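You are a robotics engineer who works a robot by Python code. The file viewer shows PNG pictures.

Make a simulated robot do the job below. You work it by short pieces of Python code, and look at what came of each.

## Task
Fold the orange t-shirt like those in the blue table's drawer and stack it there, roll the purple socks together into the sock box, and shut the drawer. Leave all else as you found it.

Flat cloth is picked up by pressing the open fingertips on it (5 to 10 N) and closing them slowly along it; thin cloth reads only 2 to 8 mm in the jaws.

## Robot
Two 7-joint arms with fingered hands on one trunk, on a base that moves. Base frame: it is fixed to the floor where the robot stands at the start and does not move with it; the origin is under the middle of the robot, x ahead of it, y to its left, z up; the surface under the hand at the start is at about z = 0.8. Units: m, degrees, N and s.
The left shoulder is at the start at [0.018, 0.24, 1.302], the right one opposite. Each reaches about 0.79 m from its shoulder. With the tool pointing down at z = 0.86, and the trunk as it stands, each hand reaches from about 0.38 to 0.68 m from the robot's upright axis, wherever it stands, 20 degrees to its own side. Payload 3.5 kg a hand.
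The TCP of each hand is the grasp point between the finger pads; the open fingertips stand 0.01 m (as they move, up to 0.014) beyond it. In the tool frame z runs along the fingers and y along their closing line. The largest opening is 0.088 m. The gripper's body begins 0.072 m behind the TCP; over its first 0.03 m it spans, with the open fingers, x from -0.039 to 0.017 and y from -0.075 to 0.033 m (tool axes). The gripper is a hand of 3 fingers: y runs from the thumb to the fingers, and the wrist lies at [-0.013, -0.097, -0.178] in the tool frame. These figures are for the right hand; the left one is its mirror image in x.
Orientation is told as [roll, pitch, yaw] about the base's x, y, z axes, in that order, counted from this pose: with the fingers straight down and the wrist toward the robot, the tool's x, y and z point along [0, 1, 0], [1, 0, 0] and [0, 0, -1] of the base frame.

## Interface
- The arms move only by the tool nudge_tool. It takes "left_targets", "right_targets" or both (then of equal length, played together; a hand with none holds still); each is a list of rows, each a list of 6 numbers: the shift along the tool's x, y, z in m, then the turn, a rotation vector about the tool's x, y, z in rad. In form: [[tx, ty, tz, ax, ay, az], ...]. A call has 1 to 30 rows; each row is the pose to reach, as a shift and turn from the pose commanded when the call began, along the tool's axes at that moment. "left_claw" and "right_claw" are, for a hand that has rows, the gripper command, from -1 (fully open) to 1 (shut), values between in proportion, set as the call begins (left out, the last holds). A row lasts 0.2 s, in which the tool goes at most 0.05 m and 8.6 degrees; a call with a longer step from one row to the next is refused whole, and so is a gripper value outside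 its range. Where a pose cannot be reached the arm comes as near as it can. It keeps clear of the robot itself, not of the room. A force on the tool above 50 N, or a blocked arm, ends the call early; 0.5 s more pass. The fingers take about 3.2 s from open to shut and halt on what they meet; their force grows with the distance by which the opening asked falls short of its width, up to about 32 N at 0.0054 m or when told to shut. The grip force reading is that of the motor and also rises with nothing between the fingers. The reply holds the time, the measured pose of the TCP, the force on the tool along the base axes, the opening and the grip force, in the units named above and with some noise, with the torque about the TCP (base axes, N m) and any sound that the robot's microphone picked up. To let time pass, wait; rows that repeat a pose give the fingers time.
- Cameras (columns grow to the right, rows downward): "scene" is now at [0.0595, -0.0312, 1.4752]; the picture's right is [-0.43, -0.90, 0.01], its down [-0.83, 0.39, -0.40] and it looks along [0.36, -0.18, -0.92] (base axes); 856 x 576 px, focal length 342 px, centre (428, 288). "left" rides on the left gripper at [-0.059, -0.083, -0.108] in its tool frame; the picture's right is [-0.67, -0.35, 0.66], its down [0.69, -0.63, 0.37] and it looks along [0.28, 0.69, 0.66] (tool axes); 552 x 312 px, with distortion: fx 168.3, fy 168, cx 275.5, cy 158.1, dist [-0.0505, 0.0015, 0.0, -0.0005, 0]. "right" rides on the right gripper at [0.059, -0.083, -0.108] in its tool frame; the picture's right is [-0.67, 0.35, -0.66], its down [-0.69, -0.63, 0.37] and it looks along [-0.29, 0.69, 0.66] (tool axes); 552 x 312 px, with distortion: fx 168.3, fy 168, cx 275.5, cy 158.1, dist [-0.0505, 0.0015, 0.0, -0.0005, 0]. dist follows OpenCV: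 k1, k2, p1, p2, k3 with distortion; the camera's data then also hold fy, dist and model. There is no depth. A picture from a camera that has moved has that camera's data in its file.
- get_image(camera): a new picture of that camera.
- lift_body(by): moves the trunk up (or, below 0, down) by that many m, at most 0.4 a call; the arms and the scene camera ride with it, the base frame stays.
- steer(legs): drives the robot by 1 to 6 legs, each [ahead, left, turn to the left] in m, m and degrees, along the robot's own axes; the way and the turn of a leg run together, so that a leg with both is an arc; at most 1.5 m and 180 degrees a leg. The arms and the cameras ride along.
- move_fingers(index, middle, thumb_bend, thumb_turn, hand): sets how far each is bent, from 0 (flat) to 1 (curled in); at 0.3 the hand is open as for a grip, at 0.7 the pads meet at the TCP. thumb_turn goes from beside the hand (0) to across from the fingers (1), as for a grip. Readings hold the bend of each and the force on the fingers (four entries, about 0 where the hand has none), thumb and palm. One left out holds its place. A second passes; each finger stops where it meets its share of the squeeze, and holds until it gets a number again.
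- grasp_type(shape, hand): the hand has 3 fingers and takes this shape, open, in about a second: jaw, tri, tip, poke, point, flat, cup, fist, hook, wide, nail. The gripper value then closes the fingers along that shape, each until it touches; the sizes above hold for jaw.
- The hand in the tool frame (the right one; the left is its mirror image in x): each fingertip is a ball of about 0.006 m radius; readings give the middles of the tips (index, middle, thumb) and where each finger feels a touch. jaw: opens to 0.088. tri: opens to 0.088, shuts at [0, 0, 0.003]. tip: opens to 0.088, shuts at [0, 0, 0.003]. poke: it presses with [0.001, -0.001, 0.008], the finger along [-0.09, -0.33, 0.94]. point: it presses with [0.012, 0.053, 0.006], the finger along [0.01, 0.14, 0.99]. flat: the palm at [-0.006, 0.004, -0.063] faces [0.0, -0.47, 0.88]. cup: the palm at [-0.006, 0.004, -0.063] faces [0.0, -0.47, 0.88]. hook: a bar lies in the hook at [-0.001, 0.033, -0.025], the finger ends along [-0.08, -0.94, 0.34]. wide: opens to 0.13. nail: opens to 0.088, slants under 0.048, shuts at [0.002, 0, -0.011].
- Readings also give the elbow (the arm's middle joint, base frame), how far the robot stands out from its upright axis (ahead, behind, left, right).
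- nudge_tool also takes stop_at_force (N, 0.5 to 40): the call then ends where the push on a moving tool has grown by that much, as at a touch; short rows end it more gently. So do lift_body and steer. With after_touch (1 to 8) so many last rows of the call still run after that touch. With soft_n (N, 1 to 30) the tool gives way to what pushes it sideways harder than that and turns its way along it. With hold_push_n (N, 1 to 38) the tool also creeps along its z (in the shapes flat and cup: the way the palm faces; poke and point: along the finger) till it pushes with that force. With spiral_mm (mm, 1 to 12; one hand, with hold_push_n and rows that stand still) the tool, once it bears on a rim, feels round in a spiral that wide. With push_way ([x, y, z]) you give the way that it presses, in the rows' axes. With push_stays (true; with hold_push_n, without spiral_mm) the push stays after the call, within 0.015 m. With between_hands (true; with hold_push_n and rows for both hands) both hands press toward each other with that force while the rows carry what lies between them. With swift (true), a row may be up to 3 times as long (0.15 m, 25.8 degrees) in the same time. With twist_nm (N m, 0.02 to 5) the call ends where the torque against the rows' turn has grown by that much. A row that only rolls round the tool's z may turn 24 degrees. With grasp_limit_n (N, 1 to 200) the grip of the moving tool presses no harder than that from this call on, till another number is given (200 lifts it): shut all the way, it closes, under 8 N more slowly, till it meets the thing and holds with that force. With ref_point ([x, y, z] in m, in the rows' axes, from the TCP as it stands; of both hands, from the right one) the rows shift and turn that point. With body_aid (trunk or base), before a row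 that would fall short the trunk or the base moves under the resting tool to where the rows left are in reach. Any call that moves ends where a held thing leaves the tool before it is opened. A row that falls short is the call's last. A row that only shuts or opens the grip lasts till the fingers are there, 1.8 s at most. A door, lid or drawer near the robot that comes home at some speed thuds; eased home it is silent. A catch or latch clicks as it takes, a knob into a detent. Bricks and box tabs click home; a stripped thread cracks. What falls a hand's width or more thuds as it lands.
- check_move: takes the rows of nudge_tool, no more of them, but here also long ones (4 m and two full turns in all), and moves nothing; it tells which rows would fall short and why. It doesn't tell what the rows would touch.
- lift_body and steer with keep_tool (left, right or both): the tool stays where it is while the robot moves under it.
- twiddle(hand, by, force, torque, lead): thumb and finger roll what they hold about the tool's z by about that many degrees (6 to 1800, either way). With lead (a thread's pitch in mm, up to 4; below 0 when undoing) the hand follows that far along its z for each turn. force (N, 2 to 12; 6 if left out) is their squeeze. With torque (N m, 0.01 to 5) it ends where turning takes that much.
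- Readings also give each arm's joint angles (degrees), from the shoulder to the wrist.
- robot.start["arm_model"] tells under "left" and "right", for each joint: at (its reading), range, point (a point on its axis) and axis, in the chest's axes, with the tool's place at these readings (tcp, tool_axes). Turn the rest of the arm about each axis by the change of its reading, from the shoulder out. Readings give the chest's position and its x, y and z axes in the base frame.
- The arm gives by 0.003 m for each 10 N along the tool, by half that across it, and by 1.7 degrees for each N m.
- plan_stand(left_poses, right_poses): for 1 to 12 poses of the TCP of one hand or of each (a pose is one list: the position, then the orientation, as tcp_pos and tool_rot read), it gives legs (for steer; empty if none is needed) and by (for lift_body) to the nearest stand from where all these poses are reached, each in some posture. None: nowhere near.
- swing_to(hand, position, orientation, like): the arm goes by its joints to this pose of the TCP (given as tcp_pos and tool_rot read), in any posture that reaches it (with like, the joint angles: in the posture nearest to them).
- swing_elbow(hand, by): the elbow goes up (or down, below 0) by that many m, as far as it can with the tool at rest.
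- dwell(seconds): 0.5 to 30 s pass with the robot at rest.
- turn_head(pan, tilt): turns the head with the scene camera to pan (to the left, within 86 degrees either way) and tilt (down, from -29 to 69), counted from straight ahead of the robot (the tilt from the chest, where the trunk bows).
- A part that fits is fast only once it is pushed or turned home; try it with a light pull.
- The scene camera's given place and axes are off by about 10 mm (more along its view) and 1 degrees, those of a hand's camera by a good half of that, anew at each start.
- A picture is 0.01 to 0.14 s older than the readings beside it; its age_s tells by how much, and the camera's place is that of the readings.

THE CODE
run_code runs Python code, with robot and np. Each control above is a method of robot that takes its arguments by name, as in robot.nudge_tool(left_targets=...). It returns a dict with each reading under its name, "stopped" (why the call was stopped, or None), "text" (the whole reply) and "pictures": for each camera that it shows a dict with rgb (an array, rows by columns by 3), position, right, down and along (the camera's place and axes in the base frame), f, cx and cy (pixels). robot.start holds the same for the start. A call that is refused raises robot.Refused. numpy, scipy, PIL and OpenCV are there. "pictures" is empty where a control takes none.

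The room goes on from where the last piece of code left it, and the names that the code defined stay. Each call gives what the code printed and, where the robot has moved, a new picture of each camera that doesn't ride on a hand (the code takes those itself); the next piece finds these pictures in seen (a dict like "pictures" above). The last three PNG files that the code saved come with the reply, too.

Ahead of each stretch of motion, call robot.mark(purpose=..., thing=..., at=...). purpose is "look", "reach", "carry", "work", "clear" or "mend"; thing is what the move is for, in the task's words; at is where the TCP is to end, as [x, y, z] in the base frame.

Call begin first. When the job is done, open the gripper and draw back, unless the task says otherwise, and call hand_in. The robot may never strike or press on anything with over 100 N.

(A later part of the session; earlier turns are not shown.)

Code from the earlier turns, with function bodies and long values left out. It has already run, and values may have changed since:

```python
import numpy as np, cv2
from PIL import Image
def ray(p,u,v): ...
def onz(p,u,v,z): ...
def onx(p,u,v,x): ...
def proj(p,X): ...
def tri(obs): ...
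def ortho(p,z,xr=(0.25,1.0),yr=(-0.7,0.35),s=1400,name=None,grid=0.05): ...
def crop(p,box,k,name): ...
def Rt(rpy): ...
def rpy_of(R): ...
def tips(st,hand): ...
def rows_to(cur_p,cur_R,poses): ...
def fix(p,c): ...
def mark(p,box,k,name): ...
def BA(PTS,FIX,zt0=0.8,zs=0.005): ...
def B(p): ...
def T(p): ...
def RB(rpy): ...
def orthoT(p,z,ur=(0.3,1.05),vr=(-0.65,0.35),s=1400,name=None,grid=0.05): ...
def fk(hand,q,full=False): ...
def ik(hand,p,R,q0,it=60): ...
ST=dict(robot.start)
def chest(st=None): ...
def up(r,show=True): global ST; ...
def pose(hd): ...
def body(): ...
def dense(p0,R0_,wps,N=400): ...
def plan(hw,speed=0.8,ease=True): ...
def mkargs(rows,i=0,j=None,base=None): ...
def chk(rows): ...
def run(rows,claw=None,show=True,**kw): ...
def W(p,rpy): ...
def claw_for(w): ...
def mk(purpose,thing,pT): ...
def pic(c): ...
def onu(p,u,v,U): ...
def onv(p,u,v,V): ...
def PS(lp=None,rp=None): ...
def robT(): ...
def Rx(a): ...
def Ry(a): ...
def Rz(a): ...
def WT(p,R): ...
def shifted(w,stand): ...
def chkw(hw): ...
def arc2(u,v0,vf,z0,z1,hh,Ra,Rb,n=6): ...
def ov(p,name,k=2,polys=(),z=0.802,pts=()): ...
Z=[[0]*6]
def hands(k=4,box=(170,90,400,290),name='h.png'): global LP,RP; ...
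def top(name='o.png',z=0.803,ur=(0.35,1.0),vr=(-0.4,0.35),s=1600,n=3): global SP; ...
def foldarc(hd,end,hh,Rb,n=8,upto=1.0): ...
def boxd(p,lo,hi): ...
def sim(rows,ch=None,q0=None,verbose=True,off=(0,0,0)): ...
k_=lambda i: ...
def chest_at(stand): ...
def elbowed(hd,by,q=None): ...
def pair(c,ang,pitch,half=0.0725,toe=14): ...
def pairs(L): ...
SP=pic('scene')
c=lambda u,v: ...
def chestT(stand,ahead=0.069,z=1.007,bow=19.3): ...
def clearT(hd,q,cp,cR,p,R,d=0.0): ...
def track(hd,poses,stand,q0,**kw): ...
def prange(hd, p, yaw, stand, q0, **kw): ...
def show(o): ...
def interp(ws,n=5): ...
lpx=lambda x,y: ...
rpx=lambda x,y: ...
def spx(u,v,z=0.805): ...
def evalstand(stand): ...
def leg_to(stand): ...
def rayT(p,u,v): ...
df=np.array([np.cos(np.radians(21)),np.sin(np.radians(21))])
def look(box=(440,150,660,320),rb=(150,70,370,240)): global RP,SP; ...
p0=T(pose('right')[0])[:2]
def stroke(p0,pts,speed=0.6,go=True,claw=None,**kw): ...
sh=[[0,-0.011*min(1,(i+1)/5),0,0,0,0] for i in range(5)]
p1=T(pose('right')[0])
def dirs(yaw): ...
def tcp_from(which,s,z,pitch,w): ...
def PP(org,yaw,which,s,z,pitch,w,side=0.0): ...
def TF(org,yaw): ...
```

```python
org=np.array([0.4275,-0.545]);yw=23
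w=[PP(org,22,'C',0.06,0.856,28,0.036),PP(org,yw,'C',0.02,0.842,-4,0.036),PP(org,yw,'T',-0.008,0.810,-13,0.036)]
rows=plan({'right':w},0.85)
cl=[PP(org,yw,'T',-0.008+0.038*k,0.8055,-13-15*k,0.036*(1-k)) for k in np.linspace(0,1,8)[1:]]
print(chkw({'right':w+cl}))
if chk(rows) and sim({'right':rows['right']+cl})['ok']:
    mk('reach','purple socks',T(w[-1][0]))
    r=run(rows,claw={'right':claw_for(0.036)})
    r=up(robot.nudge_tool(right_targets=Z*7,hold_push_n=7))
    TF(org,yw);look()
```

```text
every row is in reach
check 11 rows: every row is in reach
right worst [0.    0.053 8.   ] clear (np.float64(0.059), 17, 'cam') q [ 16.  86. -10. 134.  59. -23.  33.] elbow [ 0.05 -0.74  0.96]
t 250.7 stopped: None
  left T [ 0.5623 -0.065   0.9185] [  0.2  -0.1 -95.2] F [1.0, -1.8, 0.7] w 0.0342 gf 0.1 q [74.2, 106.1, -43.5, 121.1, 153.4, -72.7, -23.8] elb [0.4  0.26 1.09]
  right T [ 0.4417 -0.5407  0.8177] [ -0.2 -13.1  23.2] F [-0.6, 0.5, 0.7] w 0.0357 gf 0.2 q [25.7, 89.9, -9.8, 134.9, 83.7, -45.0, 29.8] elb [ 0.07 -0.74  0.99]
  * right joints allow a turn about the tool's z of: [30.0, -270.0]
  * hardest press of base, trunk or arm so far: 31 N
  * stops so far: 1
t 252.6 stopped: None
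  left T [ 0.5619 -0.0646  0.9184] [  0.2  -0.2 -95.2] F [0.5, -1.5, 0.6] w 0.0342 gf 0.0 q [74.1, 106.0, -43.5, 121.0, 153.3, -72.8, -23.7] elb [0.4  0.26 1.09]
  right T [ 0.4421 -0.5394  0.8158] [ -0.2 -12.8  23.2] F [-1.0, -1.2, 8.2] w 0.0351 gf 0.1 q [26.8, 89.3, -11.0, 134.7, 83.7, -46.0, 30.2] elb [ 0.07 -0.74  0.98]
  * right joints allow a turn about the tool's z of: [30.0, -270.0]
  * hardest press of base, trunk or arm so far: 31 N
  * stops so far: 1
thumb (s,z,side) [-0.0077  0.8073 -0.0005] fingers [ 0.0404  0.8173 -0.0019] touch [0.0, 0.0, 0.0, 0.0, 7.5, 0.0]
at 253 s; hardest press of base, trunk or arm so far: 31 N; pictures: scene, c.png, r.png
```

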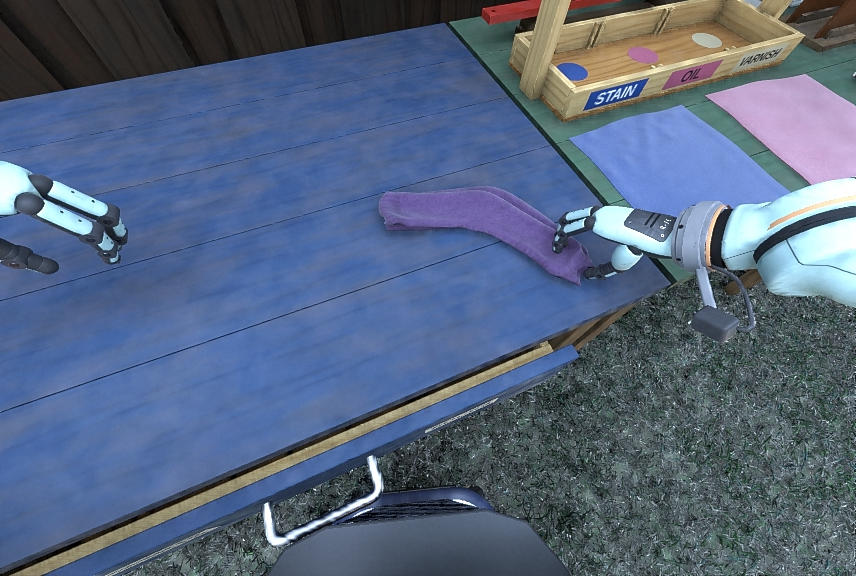

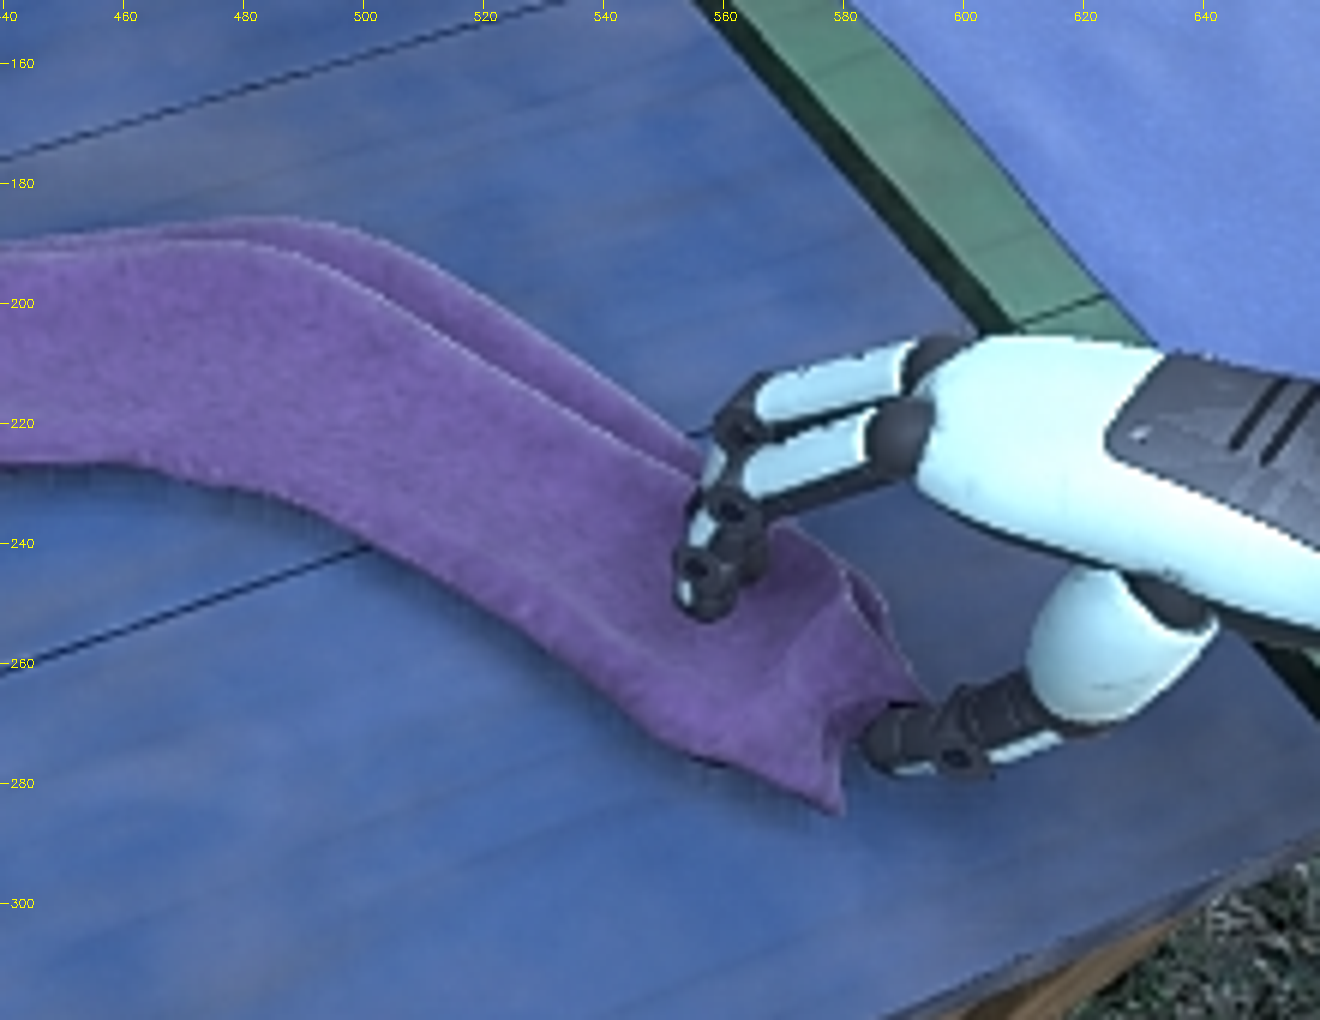

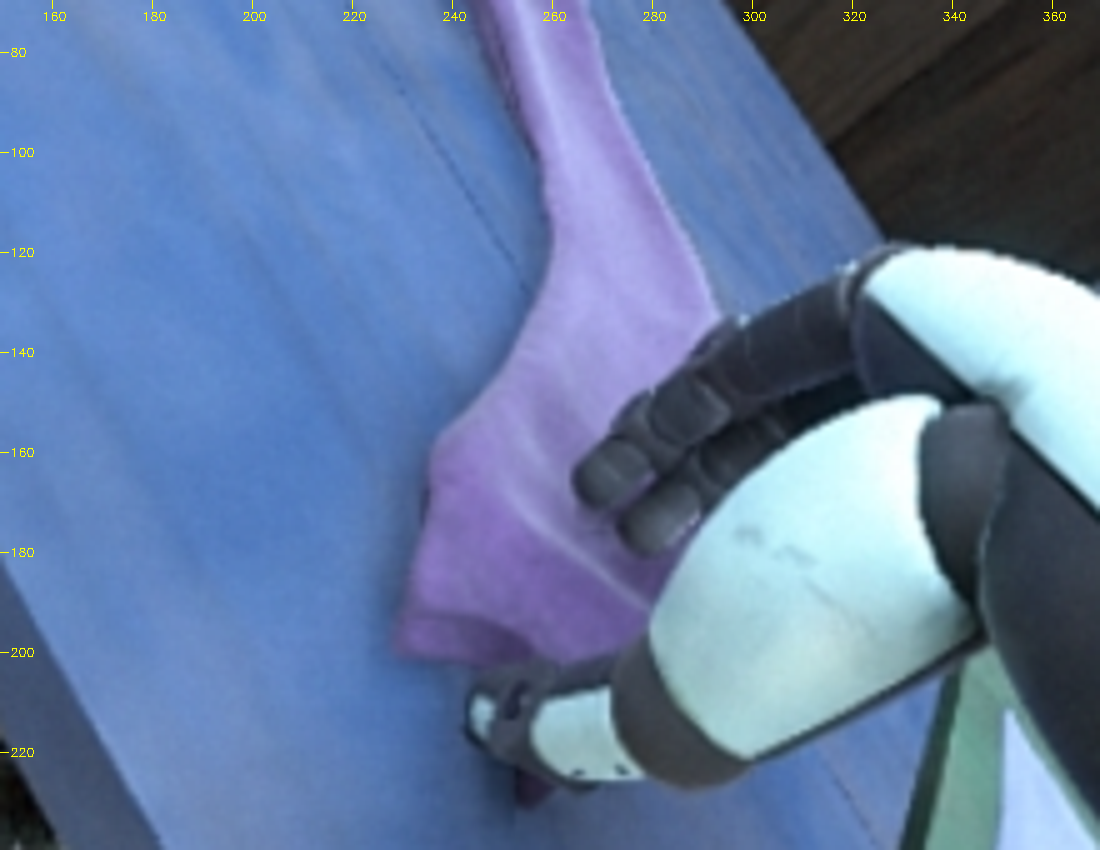

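```python
ws=[0.031,0.0255,0.02,0.0145,0.009,0.004,0.0,0.0,0.0,0.0];ps=[-9.5,-10,-12,-14.5,-18,-22,-25,-25,-25,-25]
cl=[PP(org,yw,'T',0.0404-(w_+0.012)*np.cos(np.radians(p_)),0.8068,p_,w_) for w_,p_ in zip(ws,ps)]
rows={'right':cl}
if chk(rows) and sim(rows)['ok']:
    mk('work','purple socks',T(cl[-1][0]))
    r=run(rows,claw={'right':1},hold_push_n=6,grasp_limit_n=12)
    TF(org,yw);look()
```

```text
check 10 rows: every row is in reach
right worst [0.    0.011 0.   ] clear (np.float64(0.064), 9, 'cam') q [ 18.  80.  -7. 134.  70. -35.  26.] elbow [ 0.05 -0.73  0.93]
t 255.0 stopped: None
  left T [ 0.562  -0.0649  0.9185] [  0.2  -0.1 -95.2] F [0.7, -2.5, -0.3] w 0.0342 gf 0.0 q [74.2, 106.0, -43.5, 121.0, 153.3, -72.8, -23.7] elb [0.4  0.26 1.09]
  right T [ 0.4573 -0.5324  0.8148] [  0.1 -25.   23. ] F [0.0, -0.9, 5.3] w 0.0 gf 12.0 q [17.9, 81.2, -5.9, 134.6, 70.9, -35.2, 26.7] elb [ 0.05 -0.73  0.94]
  * right joints allow a turn about the tool's z of: [30.0, 0.0]
  * hardest press of base, trunk or arm so far: 31 N
  * stops so far: 1
thumb (s,z,side) [0.0253 0.8067 0.0005] fingers [0.0346 0.8114 0.0008] touch [0.0, 0.0, 0.0, 0.1, 1.9, 0.0]
at 255 s; hardest press of base, trunk or arm so far: 31 N; pictures: scene, c.png, r.png
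```

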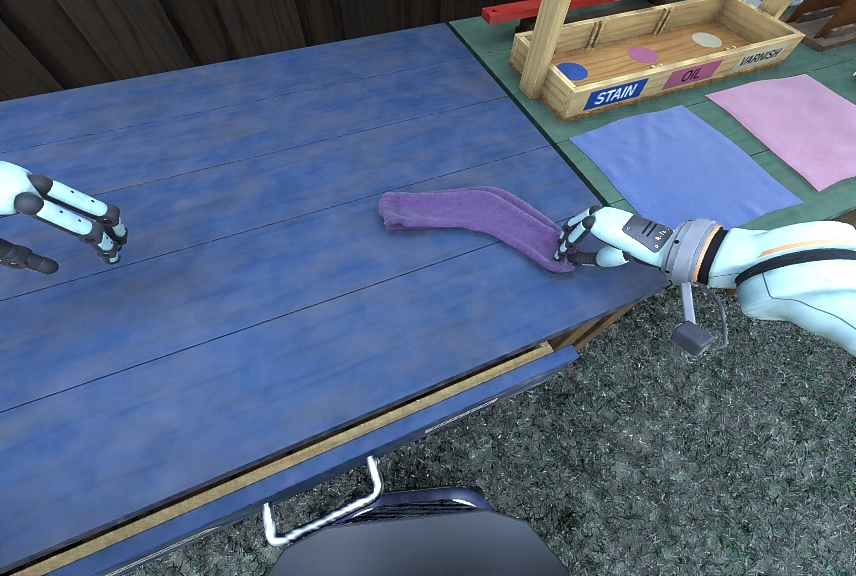

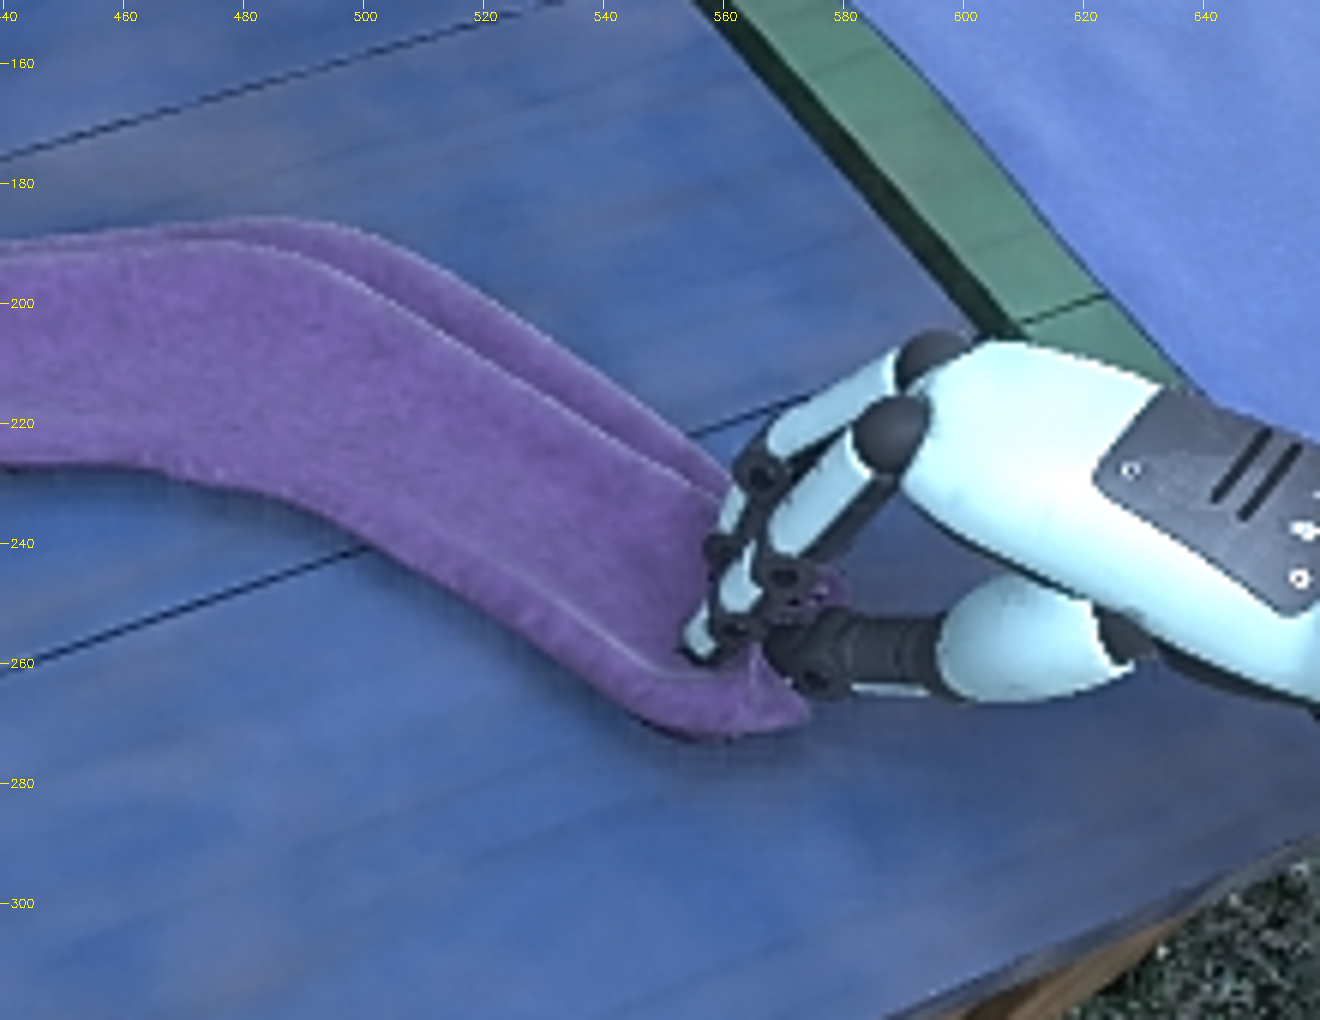

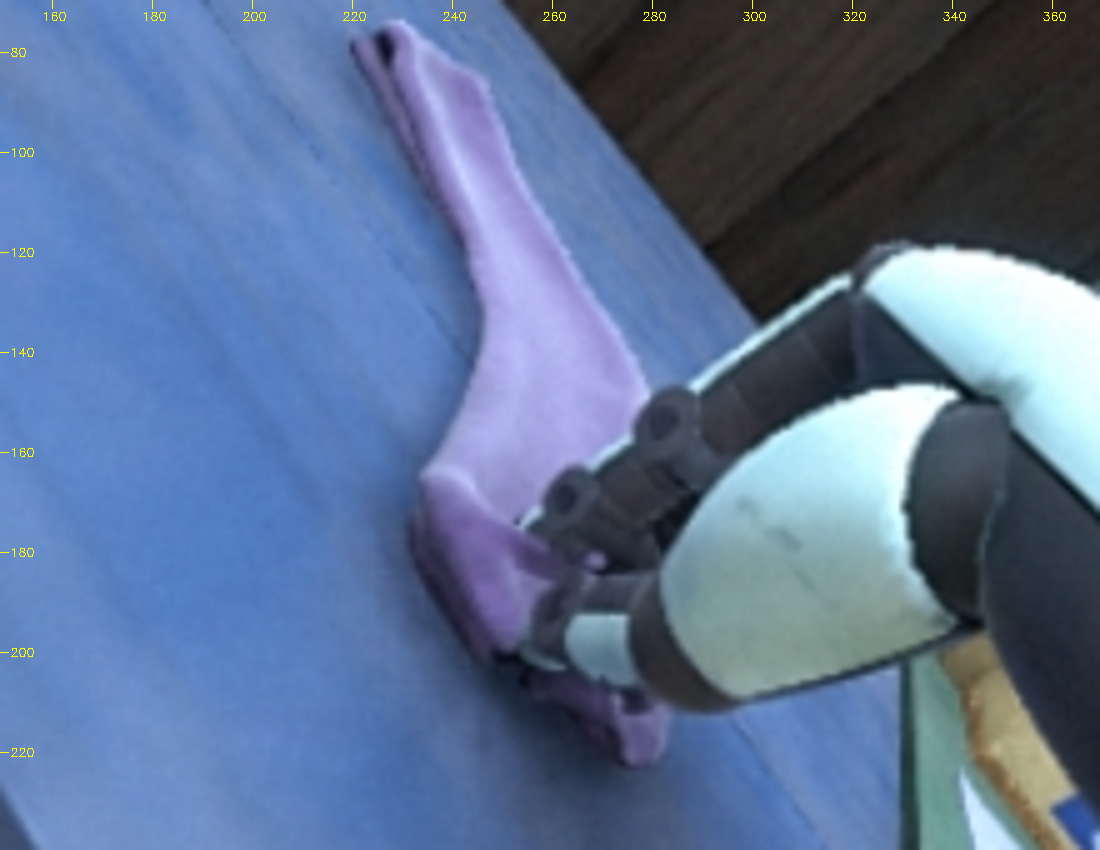

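```python
w=[PP(org,yw,'C',0.034,0.822,-18,0),PP(org,yw,'C',0.048,0.842,0,0),PP(org,yw,'C',0.072,0.851,20,0)]
rows=plan({'right':w},0.7)
if chk(rows) and sim(rows)['ok']:
    mk('work','purple socks',T(PP(org,yw,'C',0.115,0.83,55,0)[0]))
    r=run(rows)
    TF(org,yw);look()
```

```text
check 9 rows: every row is in reach
right worst [0.    0.028 1.   ] clear (np.float64(0.075), 0, 'cam') q [  84.   70.  -48.  112.  118. -103.   52.] elbow [ 0.25 -0.71  1.  ]
t 257.3 stopped: None
  left T [ 0.5622 -0.0646  0.9185] [  0.2  -0.1 -95.2] F [1.4, -2.5, -1.0] w 0.0342 gf 0.1 q [74.2, 106.3, -43.4, 121.3, 153.4, -72.6, -23.8] elb [0.4  0.26 1.09]
  right T [ 0.4951 -0.5165  0.8533] [ 0.  19.8 22.8] F [0.3, 1.0, 1.1] w 0.0 gf 11.2 q [84.2, 69.8, -48.4, 112.6, 118.5, -102.7, 52.4] elb [ 0.24 -0.71  1.  ]
  * right joints allow a turn about the tool's z of: [130.0, -70.0]
  * hardest press of base, trunk or arm so far: 31 N
  * stops so far: 1
thumb (s,z,side) [0.0627 0.8525 0.0003] fingers [0.0726 0.8493 0.0006] touch [0.1, 0.0, 0.1, 0.0, 0.1, 0.0]
at 257 s; hardest press of base, trunk or arm so far: 31 N; pictures: scene, c.png, r.png
```

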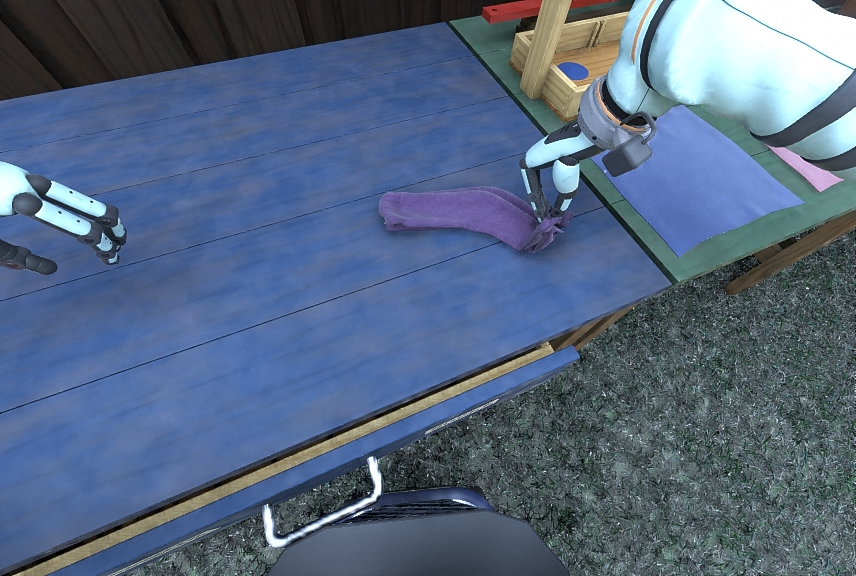

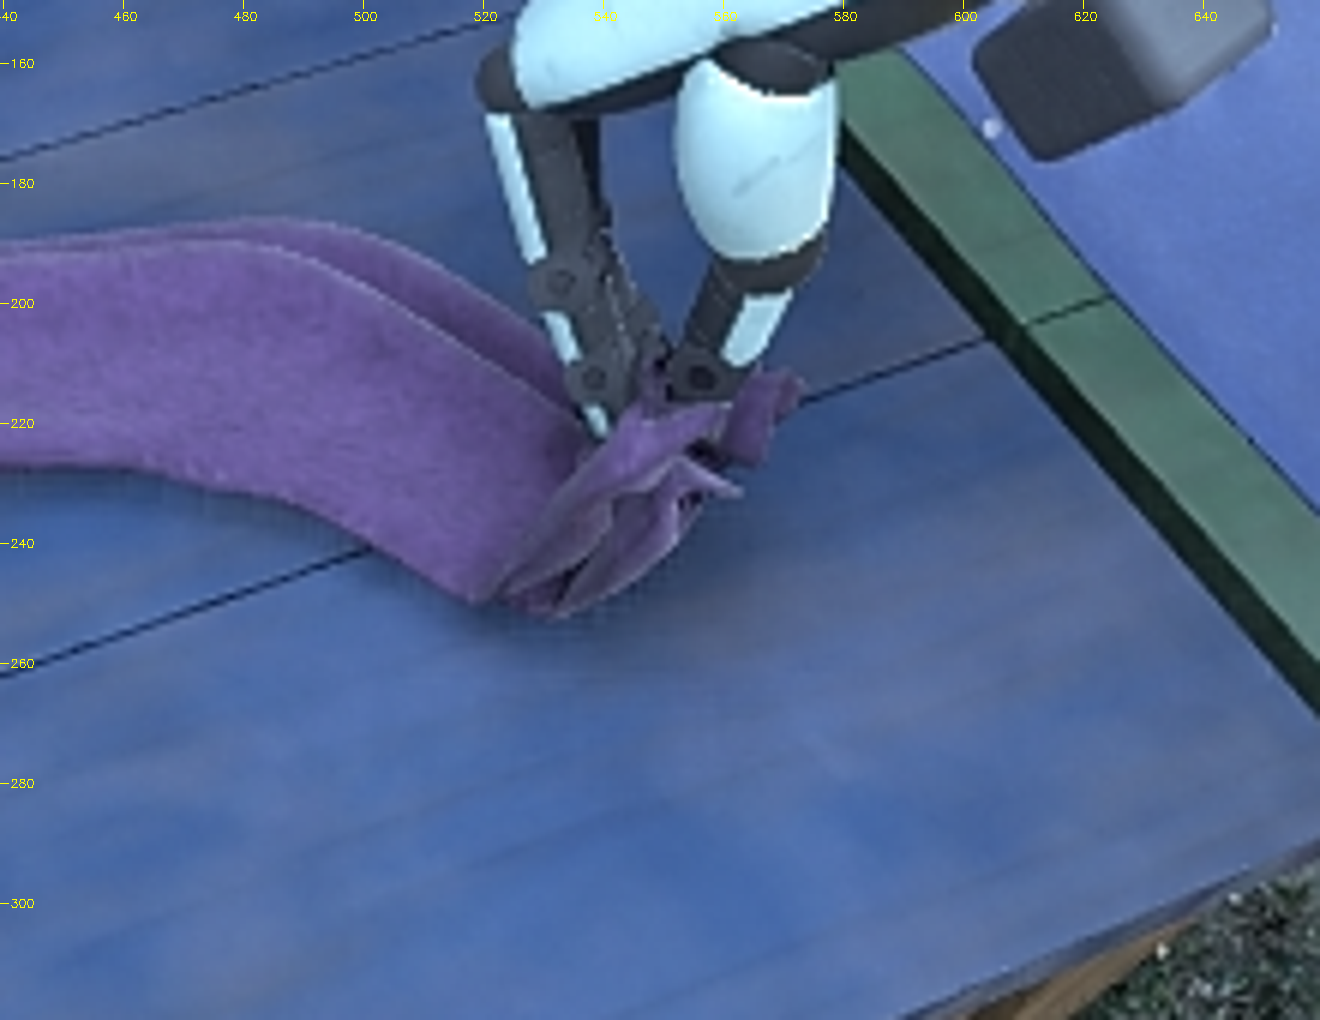

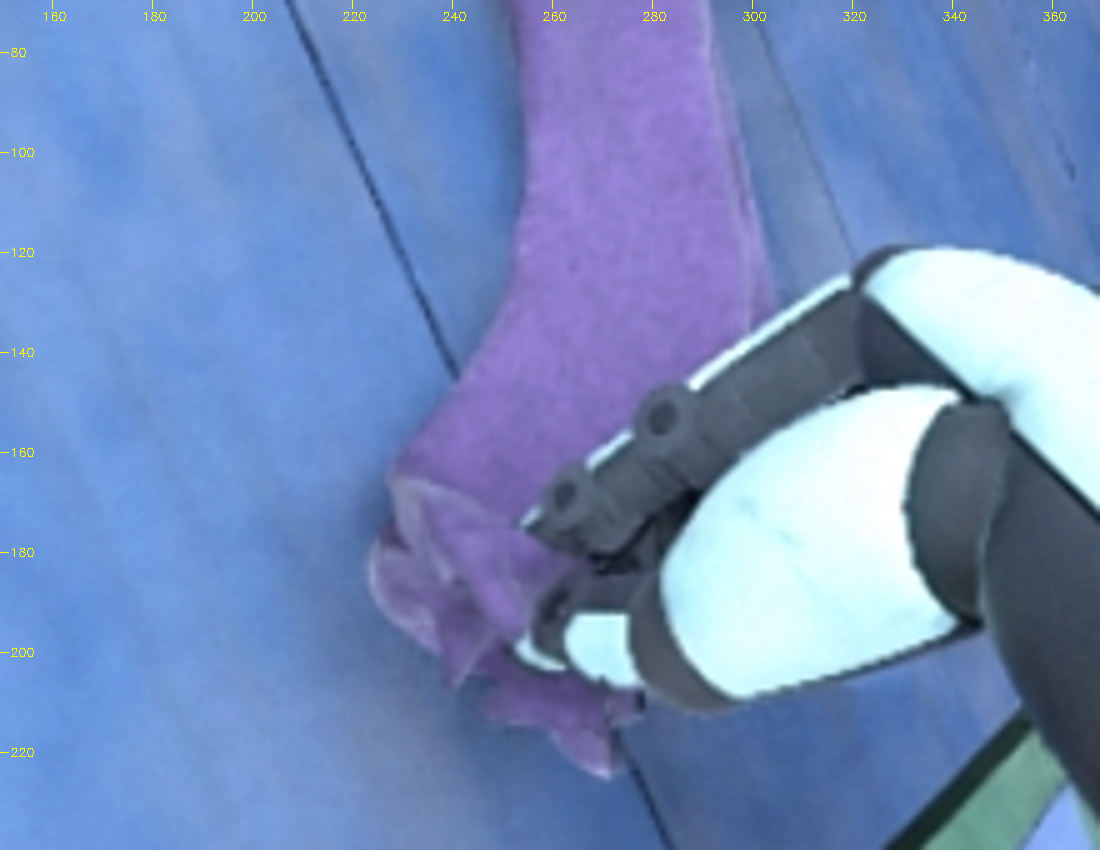

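```python
w=[PP(org,yw,'C',0.10,0.847,40,0),PP(org,yw,'C',0.122,0.831,55,0)]
rows=plan({'right':w},0.7)
if chk(rows) and sim(rows)['ok']:
    r=run(rows)
    TF(org,yw);look((400,130,620,300))
```

```text
check 7 rows: every row is in reach
right worst [0.    0.012 5.   ] clear (np.float64(0.138), 6, 'cam') q [ 105.   43.  -76.   70.  146. -134.   59.] elbow [ 0.37 -0.6   1.02]
t 259.1 stopped: None
  left T [ 0.5624 -0.0641  0.9184] [  0.2  -0.2 -95.2] F [1.2, -2.5, -1.1] w 0.0342 gf 0.1 q [74.2, 106.4, -43.4, 121.4, 153.5, -72.6, -23.8] elb [0.4  0.26 1.09]
  right T [ 0.5426 -0.4957  0.8326] [-0.1 55.3 22.9] F [-1.1, -1.6, 1.8] w 0.0 gf 11.6 q [106.1, 42.3, -77.3, 69.8, 146.8, -133.9, 59.1] elb [ 0.37 -0.6   1.03]
  * right joints allow a turn about the tool's z of: [90.0, -30.0]
  * hardest press of base, trunk or arm so far: 31 N
  * stops so far: 1
thumb (s,z,side) [0.116  0.8382 0.0009] fingers [0.1223 0.8309 0.0008] touch [0.0, 0.0, 0.0, 0.0, 0.0, 0.0]
at 259 s; hardest press of base, trunk or arm so far: 31 N; pictures: scene, c.png, r.png
```

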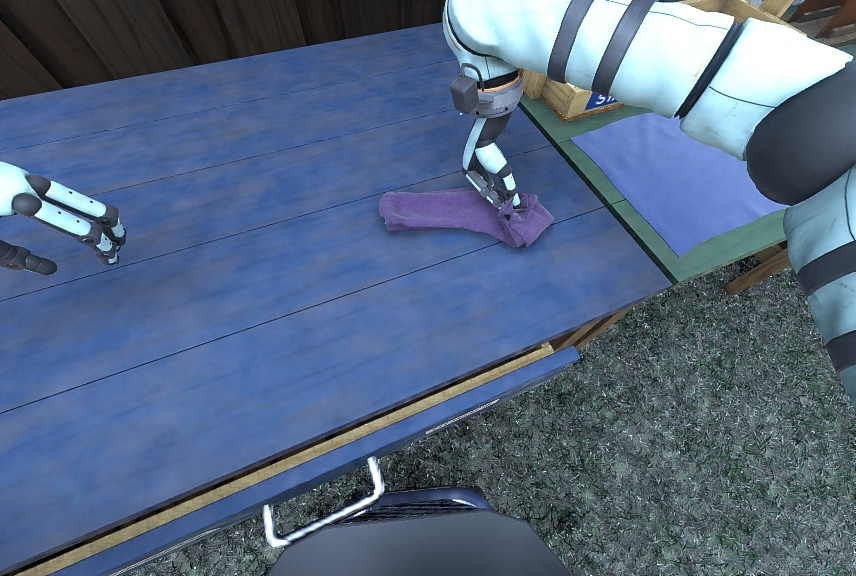

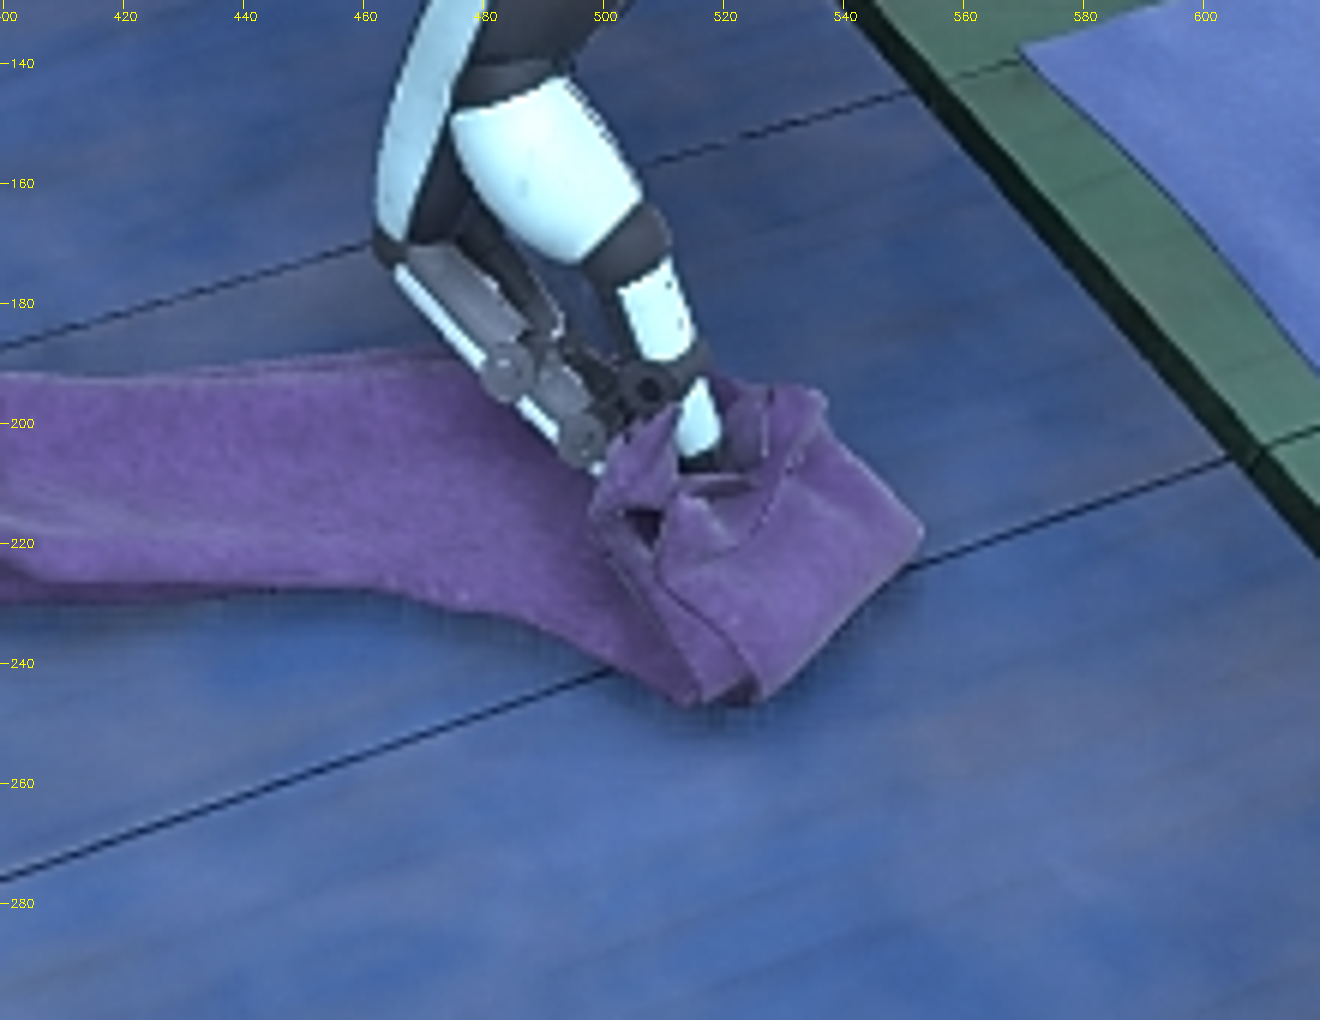

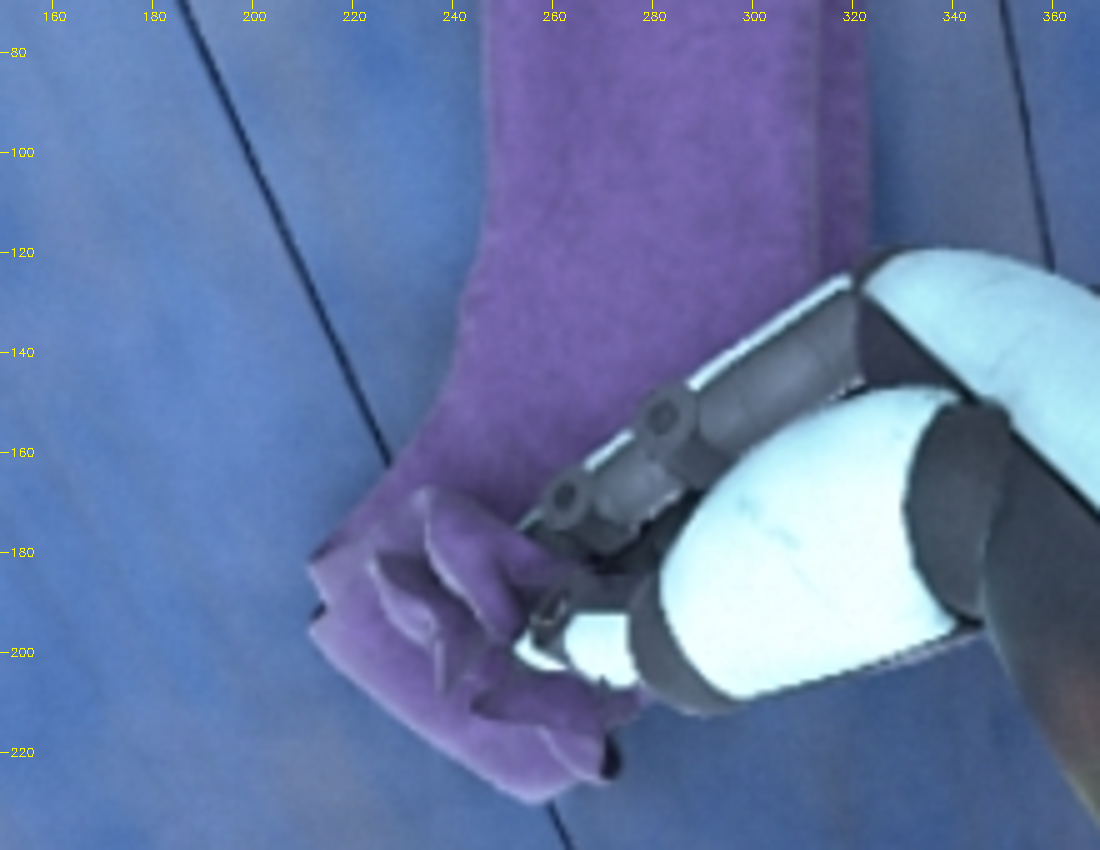

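```python
seq=[(0.003,0.116,0.8385,54),(0.009,0.117,0.838,47),(0.014,0.119,0.8365,40),(0.020,0.121,0.835,32),(0.024,0.124,0.833,24),(0.024,0.127,0.8305,16),(0.024,0.130,0.828,9),(0.024,0.132,0.8265,5)]
rows={'right':[PP(org,yw,'T',s_,z_,p_,w_) for w_,s_,z_,p_ in seq]}
if chk(rows) and sim(rows)['ok']:
    mk('work','purple socks',T(rows['right'][-1][0]))
    r=run(rows,claw={'right':claw_for(0.024)})
    TF(org,yw);look((400,130,620,300))
```

```text
check 8 rows: every row is in reach
right worst [0.    0.033 0.   ] clear (np.float64(0.116), 7, 'elbow') q [ 76.  60. -43. 108.  98. -87.  44.] elbow [ 0.27 -0.69  0.95]
t 261.1 stopped: None
  left T [ 0.5625 -0.0644  0.9183] [  0.2  -0.2 -95.2] F [0.6, -1.9, -1.0] w 0.0342 gf 0.0 q [74.0, 106.1, -43.5, 121.2, 153.3, -72.5, -23.9] elb [0.4  0.26 1.09]
  right T [ 0.5648 -0.4869  0.8268] [-0.2  4.7 23.2] F [2.5, -1.2, 2.2] w 0.0237 gf 0.2 q [75.6, 59.7, -42.1, 108.1, 97.3, -88.5, 44.6] elb [ 0.26 -0.69  0.94]
  * right joints allow a turn about the tool's z of: [90.0, -90.0]
  * hardest press of base, trunk or arm so far: 31 N
  * stops so far: 1
thumb (s,z,side) [ 0.1296  0.825  -0.001 ] fingers [ 0.1668  0.8221 -0.0022] touch [0.0, 0.0, 0.0, 0.1, 0.0, 0.0]
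at 261 s; hardest press of base, trunk or arm so far: 31 N; pictures: scene, c.png, r.png
```

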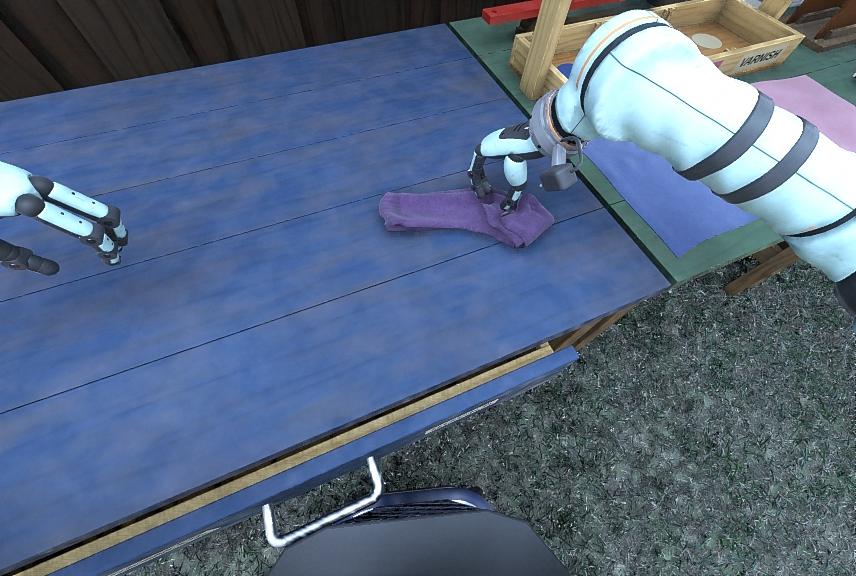

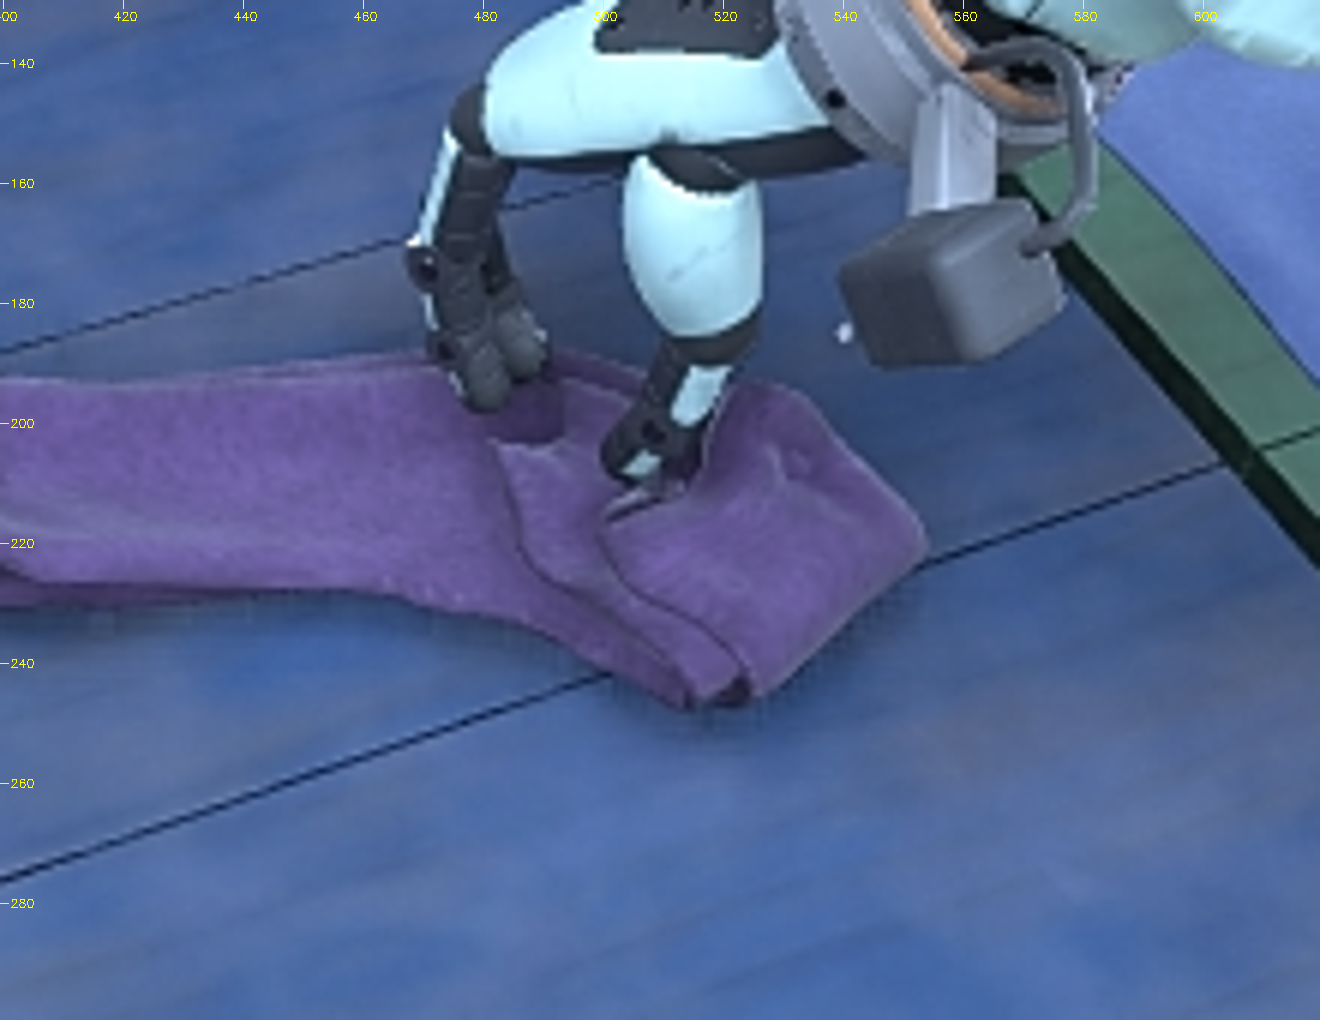

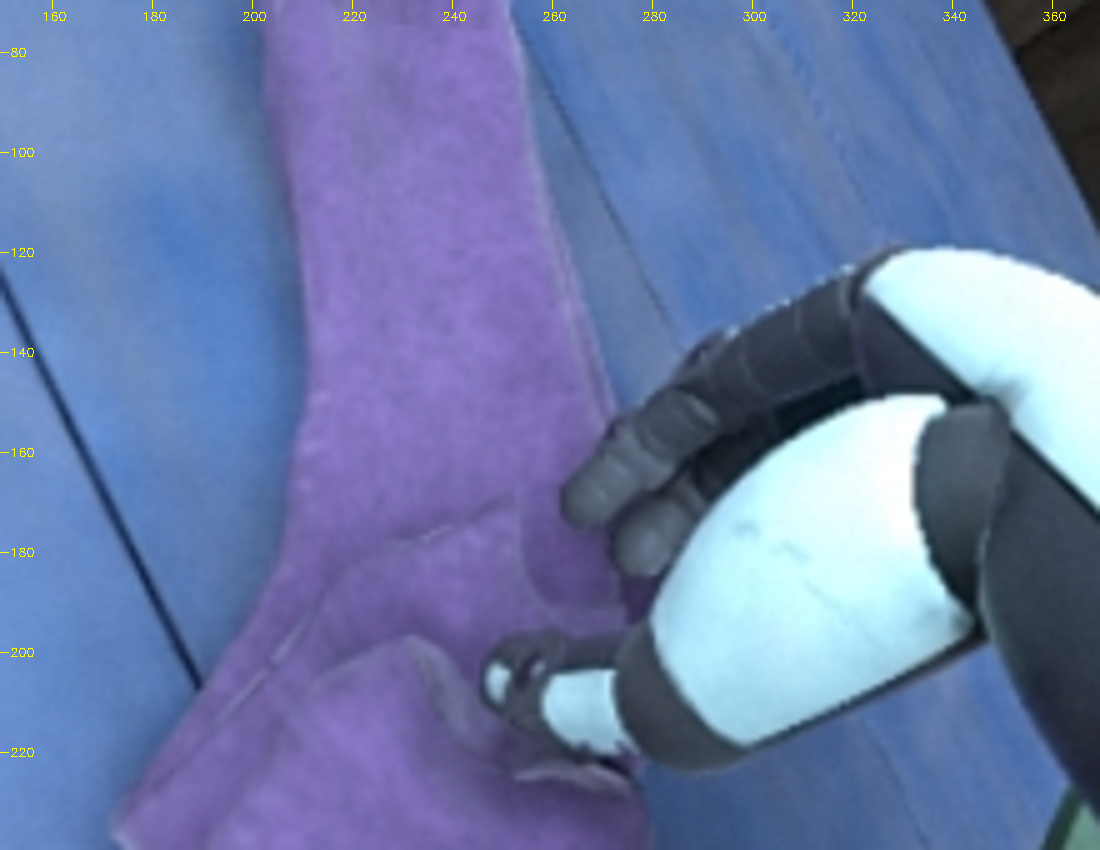

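```python
seq=[(0.028,0.133,0.829,6),(0.033,0.136,0.835,8),(0.038,0.136,0.843,10),(0.043,0.132,0.850,12),(0.046,0.126,0.853,12)]
rows={'right':[PP(org,yw,'T',s_,z_,p_,w_) for w_,s_,z_,p_ in seq]}
if chk(rows) and sim(rows)['ok']:
    r=run(rows,claw={'right':claw_for(0.046)})
    TF(org,yw);look((400,130,620,300),(120,100,340,290))
    orthoT(SP,0.818,(0.44,0.68),(-0.60,-0.30),3500,'o2.png',0.02)
```

```text
check 5 rows: every row is in reach
right worst [0.   0.04 0.  ] clear (np.float64(0.112), 1, 'elbow') q [ 84.  58. -47. 101. 107. -98.  48.] elbow [ 0.29 -0.68  0.97]
t 262.6 stopped: None
  left T [ 0.5623 -0.0644  0.9183] [  0.2  -0.2 -95.2] F [0.8, -1.7, -0.6] w 0.0342 gf 0.0 q [74.0, 106.2, -43.5, 121.2, 153.3, -72.5, -23.9] elb [0.4  0.26 1.09]
  right T [ 0.5703 -0.4844  0.8497] [ 0.1 11.9 22.8] F [3.4, -1.8, 1.4] w 0.046 gf 0.1 q [84.7, 57.6, -46.8, 101.5, 107.1, -97.8, 48.2] elb [ 0.29 -0.68  0.97]
  * right joints allow a turn about the tool's z of: [130.0, -80.0]
  * hardest press of base, trunk or arm so far: 31 N
  * stops so far: 1
thumb (s,z,side) [0.125  0.8533 0.0005] fingers [ 0.1832  0.8407 -0.0022] touch [0.0, 0.0, 0.0, 0.0, 0.1, 0.0]
at 263 s; hardest press of base, trunk or arm so far: 31 N; pictures: scene, c.png, r.png, o2.png
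```

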